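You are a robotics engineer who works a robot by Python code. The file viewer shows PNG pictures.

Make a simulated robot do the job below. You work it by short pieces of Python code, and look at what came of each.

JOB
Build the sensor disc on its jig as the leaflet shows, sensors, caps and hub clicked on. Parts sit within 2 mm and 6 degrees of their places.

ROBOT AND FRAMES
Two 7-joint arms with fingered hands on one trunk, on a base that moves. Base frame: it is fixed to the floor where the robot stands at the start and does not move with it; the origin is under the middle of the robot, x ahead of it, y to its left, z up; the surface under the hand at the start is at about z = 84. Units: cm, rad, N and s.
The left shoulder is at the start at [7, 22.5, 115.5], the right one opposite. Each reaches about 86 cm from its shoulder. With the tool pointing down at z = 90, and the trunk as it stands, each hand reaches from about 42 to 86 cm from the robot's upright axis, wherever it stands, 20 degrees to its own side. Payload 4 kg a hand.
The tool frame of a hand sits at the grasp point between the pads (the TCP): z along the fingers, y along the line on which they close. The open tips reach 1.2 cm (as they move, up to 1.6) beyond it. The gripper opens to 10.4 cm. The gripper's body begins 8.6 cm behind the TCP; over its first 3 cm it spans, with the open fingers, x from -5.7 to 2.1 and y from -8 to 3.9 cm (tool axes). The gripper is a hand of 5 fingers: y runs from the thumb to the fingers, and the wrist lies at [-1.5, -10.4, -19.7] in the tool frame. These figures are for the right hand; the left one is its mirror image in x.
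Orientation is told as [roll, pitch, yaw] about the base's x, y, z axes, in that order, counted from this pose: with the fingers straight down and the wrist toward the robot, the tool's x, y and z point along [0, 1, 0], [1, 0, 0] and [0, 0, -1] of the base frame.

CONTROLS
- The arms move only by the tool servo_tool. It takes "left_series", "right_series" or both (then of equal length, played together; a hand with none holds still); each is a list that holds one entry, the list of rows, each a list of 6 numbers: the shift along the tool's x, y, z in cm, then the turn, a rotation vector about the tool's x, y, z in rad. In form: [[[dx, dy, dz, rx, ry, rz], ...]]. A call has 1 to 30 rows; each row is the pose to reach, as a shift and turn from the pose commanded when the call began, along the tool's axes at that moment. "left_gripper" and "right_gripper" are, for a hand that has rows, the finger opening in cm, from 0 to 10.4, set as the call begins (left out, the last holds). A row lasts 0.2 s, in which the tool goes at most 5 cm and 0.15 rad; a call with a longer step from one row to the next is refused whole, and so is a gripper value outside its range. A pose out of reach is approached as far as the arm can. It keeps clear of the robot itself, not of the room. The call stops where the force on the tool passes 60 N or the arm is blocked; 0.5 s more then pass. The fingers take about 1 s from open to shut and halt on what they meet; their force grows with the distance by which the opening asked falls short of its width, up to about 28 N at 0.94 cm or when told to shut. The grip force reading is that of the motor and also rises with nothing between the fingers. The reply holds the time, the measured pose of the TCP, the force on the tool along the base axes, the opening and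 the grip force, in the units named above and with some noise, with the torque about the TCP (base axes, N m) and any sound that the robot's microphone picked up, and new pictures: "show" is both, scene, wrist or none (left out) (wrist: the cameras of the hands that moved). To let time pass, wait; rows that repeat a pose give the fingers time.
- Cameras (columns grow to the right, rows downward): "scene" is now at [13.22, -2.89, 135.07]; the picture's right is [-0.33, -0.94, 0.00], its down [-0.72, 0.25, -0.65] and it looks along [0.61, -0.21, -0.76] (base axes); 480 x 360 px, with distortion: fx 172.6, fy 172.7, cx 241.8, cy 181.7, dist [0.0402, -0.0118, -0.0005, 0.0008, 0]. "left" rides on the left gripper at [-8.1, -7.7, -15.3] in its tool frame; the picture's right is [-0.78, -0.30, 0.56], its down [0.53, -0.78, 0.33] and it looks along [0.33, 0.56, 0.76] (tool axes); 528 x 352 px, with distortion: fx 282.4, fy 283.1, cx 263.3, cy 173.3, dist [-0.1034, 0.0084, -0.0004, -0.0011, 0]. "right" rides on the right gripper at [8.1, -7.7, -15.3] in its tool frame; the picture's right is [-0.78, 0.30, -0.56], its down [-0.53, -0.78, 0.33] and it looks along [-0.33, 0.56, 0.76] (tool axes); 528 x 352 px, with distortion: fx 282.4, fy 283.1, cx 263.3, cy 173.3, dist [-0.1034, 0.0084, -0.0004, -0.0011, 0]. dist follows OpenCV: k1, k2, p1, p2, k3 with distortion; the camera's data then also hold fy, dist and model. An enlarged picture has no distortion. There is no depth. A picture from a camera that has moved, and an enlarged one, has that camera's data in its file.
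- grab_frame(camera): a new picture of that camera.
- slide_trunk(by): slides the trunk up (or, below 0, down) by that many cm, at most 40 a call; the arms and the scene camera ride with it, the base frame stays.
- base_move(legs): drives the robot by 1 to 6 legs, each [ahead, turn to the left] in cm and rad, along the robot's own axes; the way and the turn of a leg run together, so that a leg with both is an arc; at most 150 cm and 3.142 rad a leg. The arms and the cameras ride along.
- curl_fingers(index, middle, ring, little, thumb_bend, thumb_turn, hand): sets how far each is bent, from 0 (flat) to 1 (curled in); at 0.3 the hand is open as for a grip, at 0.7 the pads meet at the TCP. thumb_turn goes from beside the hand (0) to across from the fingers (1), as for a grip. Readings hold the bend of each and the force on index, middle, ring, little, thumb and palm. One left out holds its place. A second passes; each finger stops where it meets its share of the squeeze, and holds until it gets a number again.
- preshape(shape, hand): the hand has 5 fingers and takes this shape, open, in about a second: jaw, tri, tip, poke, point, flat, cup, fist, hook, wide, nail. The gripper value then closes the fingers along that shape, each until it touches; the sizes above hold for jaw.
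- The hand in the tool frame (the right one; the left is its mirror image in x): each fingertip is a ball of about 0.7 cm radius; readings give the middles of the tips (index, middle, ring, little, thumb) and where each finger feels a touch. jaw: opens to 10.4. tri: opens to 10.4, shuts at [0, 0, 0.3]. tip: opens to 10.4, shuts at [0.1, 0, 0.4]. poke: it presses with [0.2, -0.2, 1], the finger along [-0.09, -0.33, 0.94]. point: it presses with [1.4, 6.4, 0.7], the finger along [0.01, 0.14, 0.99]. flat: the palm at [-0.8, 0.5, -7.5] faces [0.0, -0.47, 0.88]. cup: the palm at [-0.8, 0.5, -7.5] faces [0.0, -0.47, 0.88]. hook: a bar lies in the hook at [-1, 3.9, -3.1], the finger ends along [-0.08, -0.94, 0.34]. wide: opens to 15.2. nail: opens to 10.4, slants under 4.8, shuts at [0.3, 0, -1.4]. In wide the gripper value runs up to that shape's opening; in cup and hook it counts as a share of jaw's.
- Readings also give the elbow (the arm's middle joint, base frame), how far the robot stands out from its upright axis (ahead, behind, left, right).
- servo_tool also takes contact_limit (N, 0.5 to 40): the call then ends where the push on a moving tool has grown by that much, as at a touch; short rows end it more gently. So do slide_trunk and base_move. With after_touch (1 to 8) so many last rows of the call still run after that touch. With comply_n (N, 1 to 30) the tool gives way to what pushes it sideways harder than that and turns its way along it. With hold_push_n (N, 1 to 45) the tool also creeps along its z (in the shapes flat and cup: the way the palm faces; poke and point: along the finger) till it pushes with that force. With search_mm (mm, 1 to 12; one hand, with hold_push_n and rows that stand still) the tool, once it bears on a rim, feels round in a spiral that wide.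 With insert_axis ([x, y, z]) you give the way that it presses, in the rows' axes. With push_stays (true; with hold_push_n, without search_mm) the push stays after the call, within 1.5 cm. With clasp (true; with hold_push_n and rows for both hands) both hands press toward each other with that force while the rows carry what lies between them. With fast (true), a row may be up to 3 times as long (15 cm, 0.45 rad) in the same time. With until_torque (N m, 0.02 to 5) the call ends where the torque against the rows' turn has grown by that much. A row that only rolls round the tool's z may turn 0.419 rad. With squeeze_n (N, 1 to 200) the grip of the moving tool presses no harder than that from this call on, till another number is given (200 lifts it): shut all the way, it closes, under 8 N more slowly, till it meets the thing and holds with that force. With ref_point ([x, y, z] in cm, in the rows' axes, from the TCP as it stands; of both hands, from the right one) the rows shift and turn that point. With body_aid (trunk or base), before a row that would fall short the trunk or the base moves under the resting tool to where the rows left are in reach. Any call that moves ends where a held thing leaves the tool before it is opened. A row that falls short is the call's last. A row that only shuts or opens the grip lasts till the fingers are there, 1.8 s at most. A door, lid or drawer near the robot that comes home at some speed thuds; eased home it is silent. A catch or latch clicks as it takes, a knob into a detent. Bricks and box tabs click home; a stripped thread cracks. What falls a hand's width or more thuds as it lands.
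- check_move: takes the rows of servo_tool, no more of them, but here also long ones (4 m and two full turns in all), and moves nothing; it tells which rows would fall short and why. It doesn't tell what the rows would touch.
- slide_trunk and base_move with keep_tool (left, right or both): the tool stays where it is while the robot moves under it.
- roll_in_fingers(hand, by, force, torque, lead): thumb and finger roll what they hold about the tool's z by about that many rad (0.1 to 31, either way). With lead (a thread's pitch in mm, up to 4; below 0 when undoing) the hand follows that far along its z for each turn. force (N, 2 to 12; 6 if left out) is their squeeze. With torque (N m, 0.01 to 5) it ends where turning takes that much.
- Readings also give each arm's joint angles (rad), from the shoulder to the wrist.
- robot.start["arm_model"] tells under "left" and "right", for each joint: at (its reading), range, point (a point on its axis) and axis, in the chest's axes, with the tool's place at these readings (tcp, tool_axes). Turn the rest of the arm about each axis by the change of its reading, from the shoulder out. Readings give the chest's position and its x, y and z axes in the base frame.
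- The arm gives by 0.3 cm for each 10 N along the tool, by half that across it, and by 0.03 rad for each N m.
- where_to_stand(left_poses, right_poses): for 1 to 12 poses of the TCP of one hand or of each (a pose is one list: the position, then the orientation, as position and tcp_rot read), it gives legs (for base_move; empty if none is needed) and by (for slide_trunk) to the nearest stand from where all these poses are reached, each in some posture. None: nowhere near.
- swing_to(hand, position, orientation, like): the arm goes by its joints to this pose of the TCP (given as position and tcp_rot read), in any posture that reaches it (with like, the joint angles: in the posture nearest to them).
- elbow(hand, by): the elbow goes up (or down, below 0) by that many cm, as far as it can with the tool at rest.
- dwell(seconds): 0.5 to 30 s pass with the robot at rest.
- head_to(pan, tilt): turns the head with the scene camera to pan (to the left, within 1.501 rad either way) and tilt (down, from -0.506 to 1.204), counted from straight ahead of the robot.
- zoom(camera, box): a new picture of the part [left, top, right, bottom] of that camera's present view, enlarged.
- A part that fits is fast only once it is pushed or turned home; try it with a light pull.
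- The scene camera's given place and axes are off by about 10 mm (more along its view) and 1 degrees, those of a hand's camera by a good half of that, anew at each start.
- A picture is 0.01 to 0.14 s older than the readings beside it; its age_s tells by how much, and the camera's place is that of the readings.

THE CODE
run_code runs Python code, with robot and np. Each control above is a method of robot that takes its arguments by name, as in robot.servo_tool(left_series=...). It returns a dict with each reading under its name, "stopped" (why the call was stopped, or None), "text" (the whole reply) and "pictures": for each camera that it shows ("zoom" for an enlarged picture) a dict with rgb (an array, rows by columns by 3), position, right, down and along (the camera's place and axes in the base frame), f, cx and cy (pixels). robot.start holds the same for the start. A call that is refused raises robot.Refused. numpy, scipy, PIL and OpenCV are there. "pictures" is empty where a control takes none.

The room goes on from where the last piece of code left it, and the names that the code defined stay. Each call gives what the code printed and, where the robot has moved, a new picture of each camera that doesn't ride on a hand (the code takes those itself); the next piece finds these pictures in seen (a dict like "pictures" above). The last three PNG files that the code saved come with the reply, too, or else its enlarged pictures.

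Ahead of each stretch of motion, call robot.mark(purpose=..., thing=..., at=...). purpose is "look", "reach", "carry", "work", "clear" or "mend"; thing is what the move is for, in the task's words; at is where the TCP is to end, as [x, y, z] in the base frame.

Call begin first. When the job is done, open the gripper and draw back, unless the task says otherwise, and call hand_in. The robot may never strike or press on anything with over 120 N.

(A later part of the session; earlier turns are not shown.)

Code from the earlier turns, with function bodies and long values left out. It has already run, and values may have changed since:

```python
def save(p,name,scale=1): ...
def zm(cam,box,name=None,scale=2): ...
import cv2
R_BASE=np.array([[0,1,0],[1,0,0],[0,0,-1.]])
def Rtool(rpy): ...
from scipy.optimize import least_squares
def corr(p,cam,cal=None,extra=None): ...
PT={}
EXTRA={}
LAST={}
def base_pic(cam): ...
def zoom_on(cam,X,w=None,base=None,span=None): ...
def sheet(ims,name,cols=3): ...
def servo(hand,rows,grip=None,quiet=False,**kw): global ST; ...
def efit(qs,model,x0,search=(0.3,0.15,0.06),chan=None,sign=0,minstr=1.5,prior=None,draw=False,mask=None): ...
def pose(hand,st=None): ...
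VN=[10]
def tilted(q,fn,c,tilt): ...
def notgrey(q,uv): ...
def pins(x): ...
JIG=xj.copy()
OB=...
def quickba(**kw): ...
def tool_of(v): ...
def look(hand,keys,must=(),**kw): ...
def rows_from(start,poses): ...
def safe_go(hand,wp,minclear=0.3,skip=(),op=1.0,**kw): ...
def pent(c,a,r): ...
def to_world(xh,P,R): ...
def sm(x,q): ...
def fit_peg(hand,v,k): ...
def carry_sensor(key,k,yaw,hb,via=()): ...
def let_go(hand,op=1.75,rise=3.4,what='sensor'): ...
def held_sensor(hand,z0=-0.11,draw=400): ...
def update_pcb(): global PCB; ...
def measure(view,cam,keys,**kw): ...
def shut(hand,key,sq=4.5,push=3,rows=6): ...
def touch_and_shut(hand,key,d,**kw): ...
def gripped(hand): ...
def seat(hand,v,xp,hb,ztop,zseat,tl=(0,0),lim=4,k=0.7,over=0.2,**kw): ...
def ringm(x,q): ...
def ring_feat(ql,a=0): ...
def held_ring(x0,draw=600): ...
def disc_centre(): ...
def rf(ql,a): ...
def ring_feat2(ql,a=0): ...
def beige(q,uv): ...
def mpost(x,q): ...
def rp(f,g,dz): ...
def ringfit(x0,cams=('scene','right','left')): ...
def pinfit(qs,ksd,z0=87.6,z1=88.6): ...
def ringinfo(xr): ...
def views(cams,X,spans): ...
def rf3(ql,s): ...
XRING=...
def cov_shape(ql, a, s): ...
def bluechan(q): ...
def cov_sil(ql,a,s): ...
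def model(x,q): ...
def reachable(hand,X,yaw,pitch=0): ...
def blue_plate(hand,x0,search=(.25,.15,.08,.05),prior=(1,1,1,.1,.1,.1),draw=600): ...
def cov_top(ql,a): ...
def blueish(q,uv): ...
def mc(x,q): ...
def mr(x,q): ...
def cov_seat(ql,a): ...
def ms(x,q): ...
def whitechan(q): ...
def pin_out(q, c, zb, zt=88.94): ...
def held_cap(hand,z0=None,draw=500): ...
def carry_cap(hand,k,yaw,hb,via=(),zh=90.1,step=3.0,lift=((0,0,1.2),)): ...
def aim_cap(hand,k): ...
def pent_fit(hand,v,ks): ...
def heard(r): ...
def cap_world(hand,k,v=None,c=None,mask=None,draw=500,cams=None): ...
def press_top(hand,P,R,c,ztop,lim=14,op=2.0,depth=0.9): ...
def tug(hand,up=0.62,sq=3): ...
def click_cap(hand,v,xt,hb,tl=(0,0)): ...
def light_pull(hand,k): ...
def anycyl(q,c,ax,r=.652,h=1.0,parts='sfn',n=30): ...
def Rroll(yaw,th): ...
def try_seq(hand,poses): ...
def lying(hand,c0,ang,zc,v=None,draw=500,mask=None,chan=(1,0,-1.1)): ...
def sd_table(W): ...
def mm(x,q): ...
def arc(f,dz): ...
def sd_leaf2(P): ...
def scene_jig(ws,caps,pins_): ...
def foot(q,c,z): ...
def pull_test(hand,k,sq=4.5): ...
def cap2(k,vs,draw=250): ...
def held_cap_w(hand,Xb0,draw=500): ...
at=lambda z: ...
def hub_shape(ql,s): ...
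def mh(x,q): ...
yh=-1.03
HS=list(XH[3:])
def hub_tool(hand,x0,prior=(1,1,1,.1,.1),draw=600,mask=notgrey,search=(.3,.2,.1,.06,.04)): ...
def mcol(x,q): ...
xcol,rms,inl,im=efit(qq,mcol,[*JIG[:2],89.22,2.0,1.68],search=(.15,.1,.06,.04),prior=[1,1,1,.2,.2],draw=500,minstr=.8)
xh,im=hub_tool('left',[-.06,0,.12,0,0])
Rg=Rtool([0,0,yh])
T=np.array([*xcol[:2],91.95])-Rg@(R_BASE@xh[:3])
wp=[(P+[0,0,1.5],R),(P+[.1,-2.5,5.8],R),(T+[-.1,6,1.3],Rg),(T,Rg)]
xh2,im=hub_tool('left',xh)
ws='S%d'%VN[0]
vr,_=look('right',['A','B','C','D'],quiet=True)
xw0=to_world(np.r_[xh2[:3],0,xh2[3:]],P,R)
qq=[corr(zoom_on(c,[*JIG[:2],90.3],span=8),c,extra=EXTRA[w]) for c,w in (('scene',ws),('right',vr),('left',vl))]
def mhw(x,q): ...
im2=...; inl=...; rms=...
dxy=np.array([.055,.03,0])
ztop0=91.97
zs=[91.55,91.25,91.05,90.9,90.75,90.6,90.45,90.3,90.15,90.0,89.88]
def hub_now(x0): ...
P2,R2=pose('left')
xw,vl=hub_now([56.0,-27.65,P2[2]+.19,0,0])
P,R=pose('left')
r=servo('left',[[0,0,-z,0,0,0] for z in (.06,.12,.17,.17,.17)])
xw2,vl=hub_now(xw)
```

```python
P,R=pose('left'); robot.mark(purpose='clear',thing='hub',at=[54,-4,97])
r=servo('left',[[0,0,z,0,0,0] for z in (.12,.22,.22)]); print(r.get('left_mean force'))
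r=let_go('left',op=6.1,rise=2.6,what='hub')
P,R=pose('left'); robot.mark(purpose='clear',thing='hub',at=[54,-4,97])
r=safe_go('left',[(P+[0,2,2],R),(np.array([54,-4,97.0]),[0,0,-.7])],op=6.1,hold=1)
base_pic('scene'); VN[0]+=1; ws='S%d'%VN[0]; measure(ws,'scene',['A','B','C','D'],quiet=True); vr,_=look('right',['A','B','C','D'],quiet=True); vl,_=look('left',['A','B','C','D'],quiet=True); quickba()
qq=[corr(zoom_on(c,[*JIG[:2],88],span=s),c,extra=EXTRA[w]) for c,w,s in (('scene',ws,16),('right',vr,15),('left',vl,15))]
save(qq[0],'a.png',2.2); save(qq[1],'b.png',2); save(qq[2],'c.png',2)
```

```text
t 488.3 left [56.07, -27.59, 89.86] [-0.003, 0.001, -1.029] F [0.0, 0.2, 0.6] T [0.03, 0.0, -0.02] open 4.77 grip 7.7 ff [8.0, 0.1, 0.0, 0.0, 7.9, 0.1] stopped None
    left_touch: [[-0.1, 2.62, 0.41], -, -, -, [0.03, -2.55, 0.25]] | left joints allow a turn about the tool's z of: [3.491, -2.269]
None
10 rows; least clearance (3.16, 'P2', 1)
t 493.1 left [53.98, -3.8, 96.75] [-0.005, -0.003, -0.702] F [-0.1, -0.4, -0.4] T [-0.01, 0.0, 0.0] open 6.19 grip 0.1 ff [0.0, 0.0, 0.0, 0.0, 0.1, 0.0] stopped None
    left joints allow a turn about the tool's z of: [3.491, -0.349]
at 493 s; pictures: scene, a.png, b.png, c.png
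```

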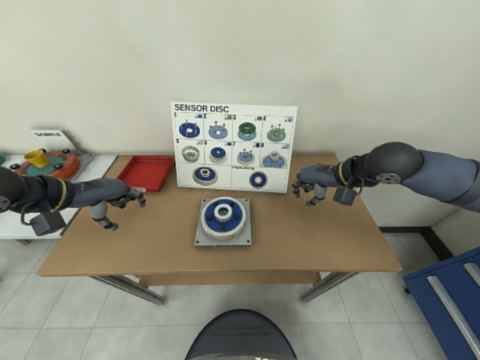

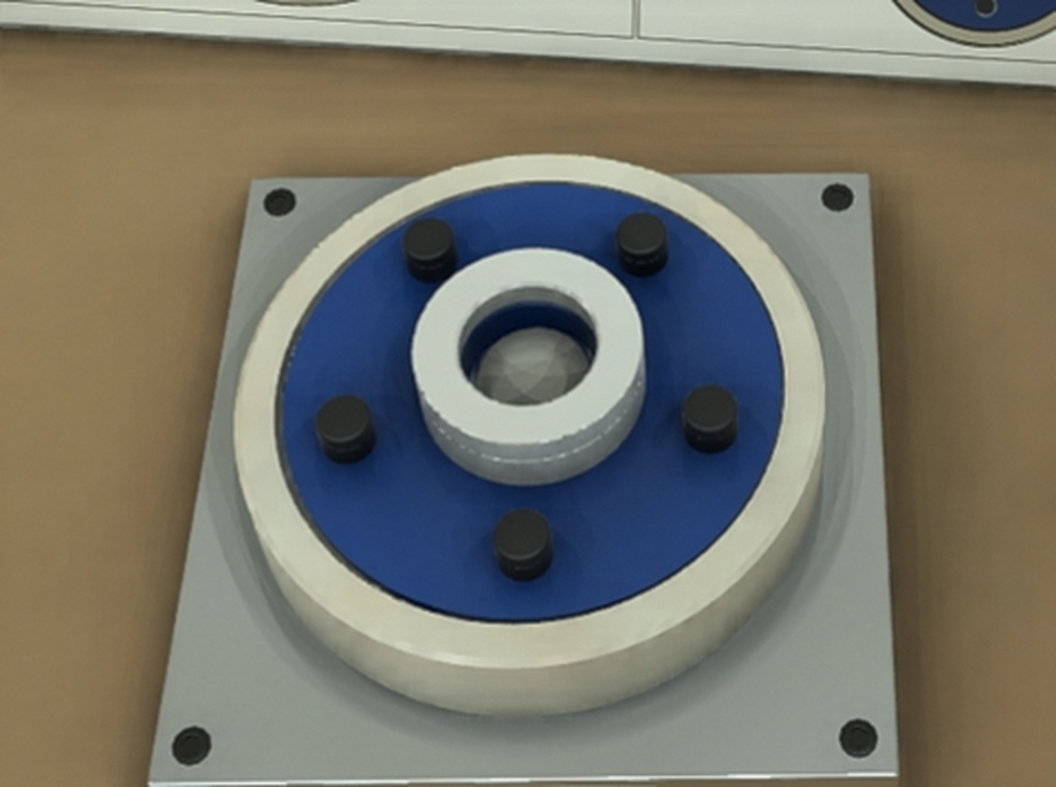

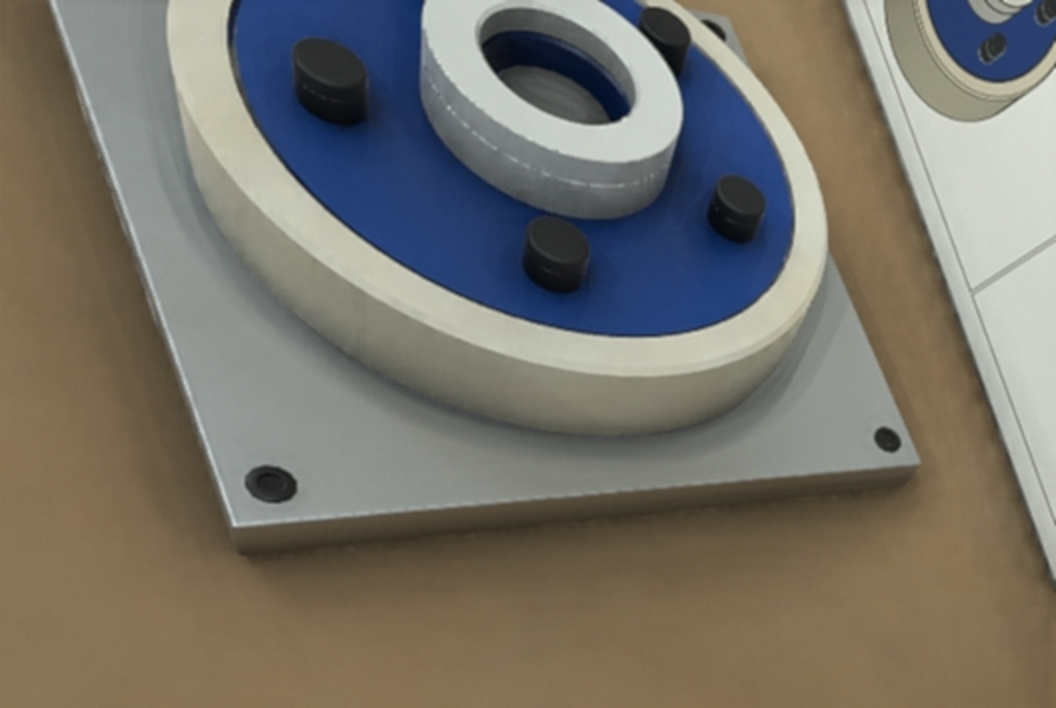

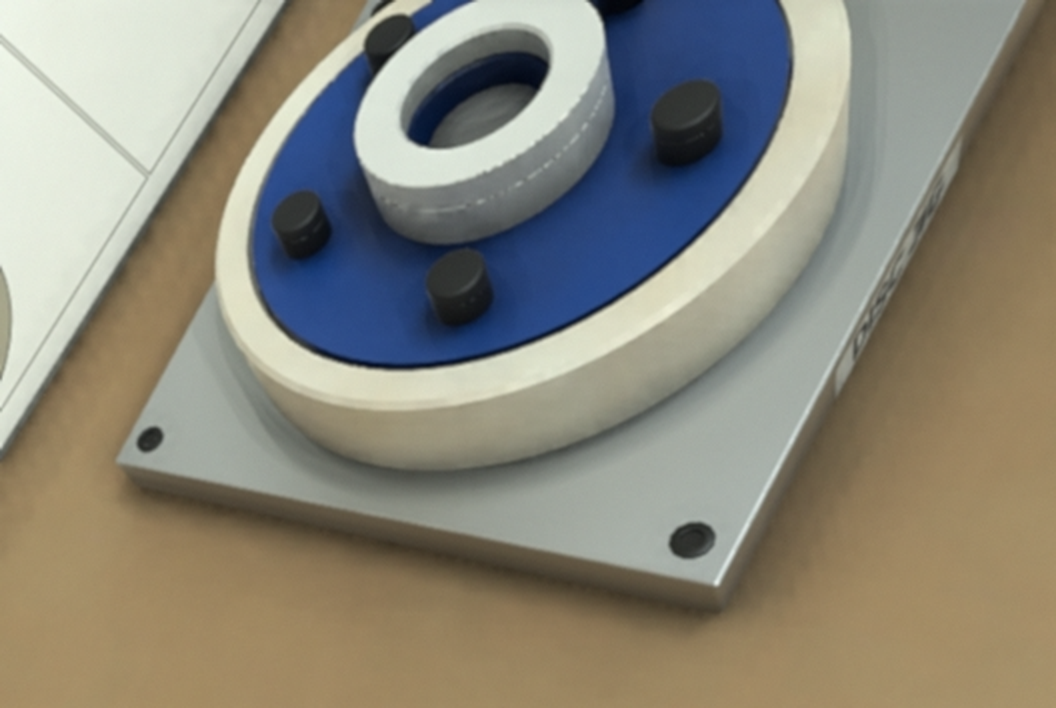

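```python
cj=np.mean([PT[k] for k in 'ABCD'],0); aj=np.arctan2(*((PT['A']+PT['B']-PT['C']-PT['D'])[:2])[::-1]); print('jig centre',cj.round(3),'yaw',round(aj,3))
def model(x,q): return tilted(q,lambda ql:rf3(ql,XRING[5:]),np.array(x[:3]),x[3:5])
x,rms,inl,im=efit(qq,model,[55.97,-27.63,88.27,0,0],search=(.2,.12,.08,.05),prior=[1,1,1,.2,.2],draw=450,mask=beige); print('ring',x.round(3).tolist(),round(inl,2),'off jig',(x[:2]-cj[:2]).round(3)); xring=x; ims=list(im)
vs=[('scene',ws),('right',vr),('left',vl)]; C=[]
for k,sub in ((0,[0,2]),(1,[0,1]),(2,[0,1]),(3,[0,1,2]),(4,[0,2])): C.append(cap2(k,[vs[i] for i in sub])[0])
C=np.array(C); s=least_squares(lambda y:(pins([*y,4.5])-C[:,:2]).ravel(),JIG[:3]); print('pin circle',s.x.round(3),'max res',np.abs(s.fun).max().round(3),'off jig',(s.x[:2]-cj[:2]).round(3),'turn vs jig deg',round(np.degrees(s.x[2]-aj)-36,1),'ring off pins',(xring[:2]-s.x[:2]).round(3))
qh=[corr(zoom_on(c,[*JIG[:2],89.2],span=7),c,extra=EXTRA[w]) for c,w in vs]
xw,rms,inl,im2=efit(qh,mhw,[56,-27.65,90.1,0,0],search=(.2,.12,.07,.05),prior=[1,1,1,.1,.1],draw=450,chan=(.6,.5,.3)); print('hub',xw.round(3).tolist(),round(inl,2),'off pins',(xw[:2]-s.x[:2]).round(3))
sheet(ims+im2,'a.png',3)
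save(zm('scene',[165,95,305,200]),'b.png',2.2); save(LAST['scene'],'c.png',2.2)
```

```text
jig centre [ 55.99 -27.73  85.42] yaw -0.114
ring [56.04, -27.609, 88.242, -0.002, 0.004] 0.53 off jig [0.05 0.12]
cap 0 [ 59.93 -25.39  88.29] inl 0.68
cap 1 [ 59.43 -30.63  88.3 ] inl 0.70
cap 2 [ 54.26 -31.78  88.28] inl 0.80
cap 3 [ 51.55 -27.25  88.3 ] inl 0.75
cap 4 [ 55.06 -23.27  88.28] inl 0.77
pin circle [ 56.05 -27.66   0.53] max res 0.016 off jig [0.05 0.06] turn vs jig deg 1.1 ring off pins [-0.01  0.06]
hub [56.016, -27.686, 90.122, 0.006, -0.014] 0.78 off pins [-0.03 -0.02]
at 493 s; pictures: a.png, b.png, c.png
```

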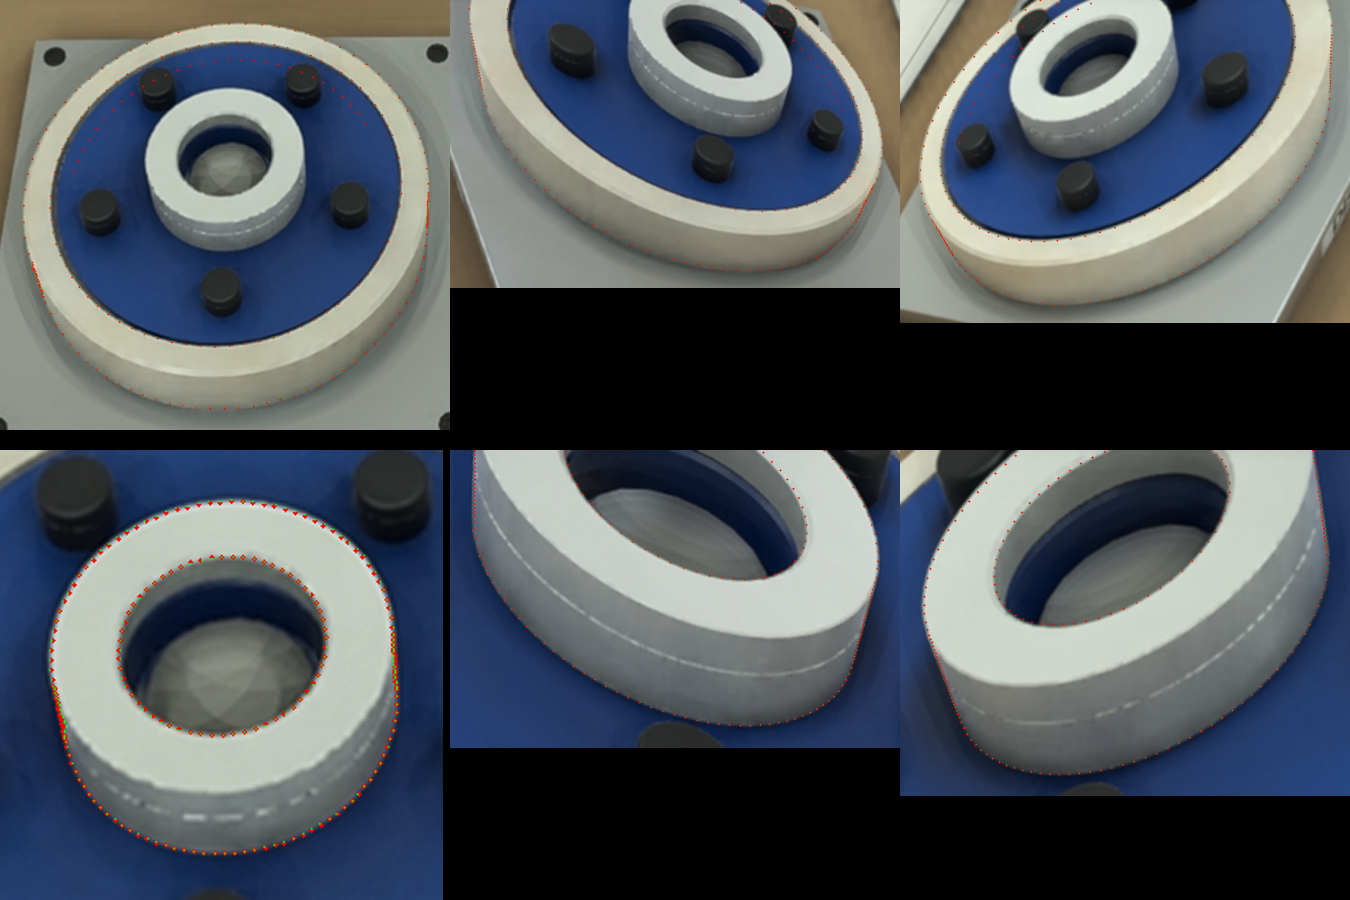

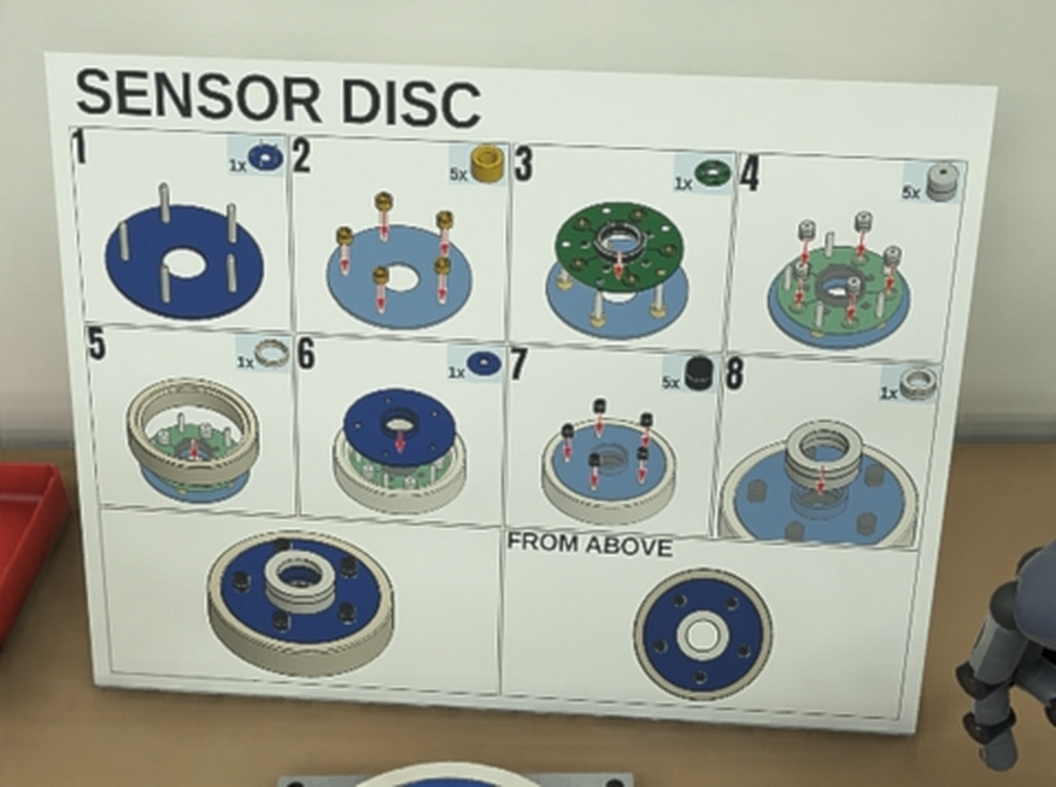

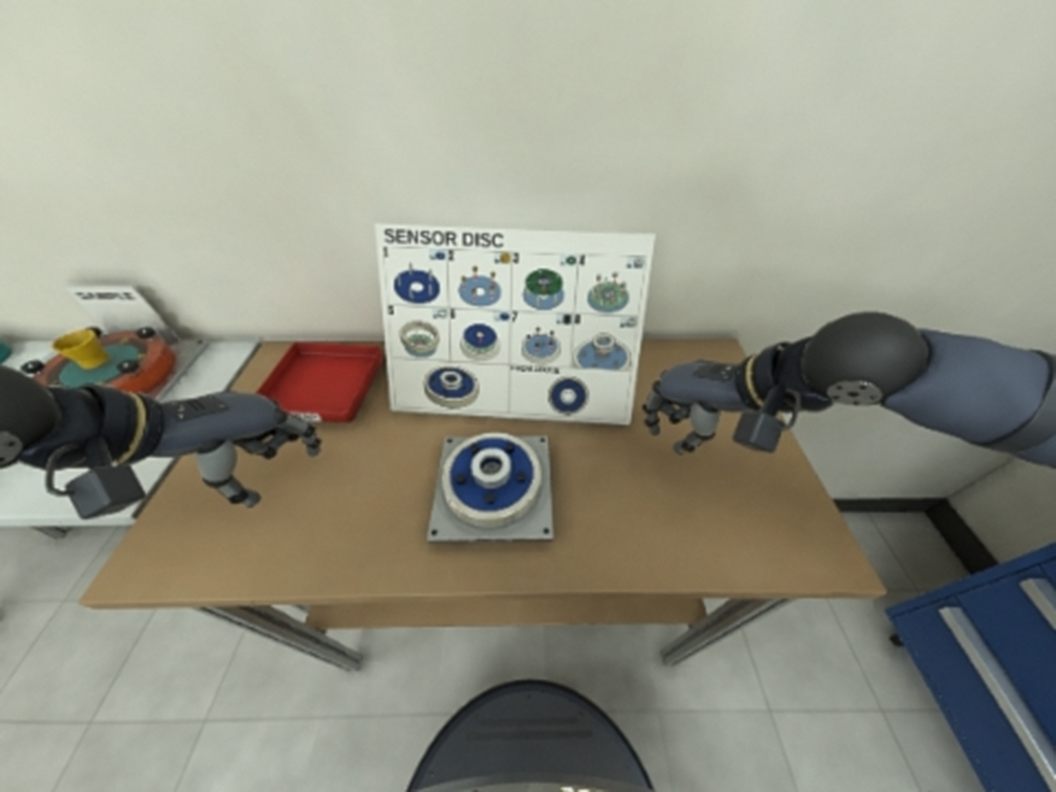

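Request:
hand_in()

```text
Handed in.
```

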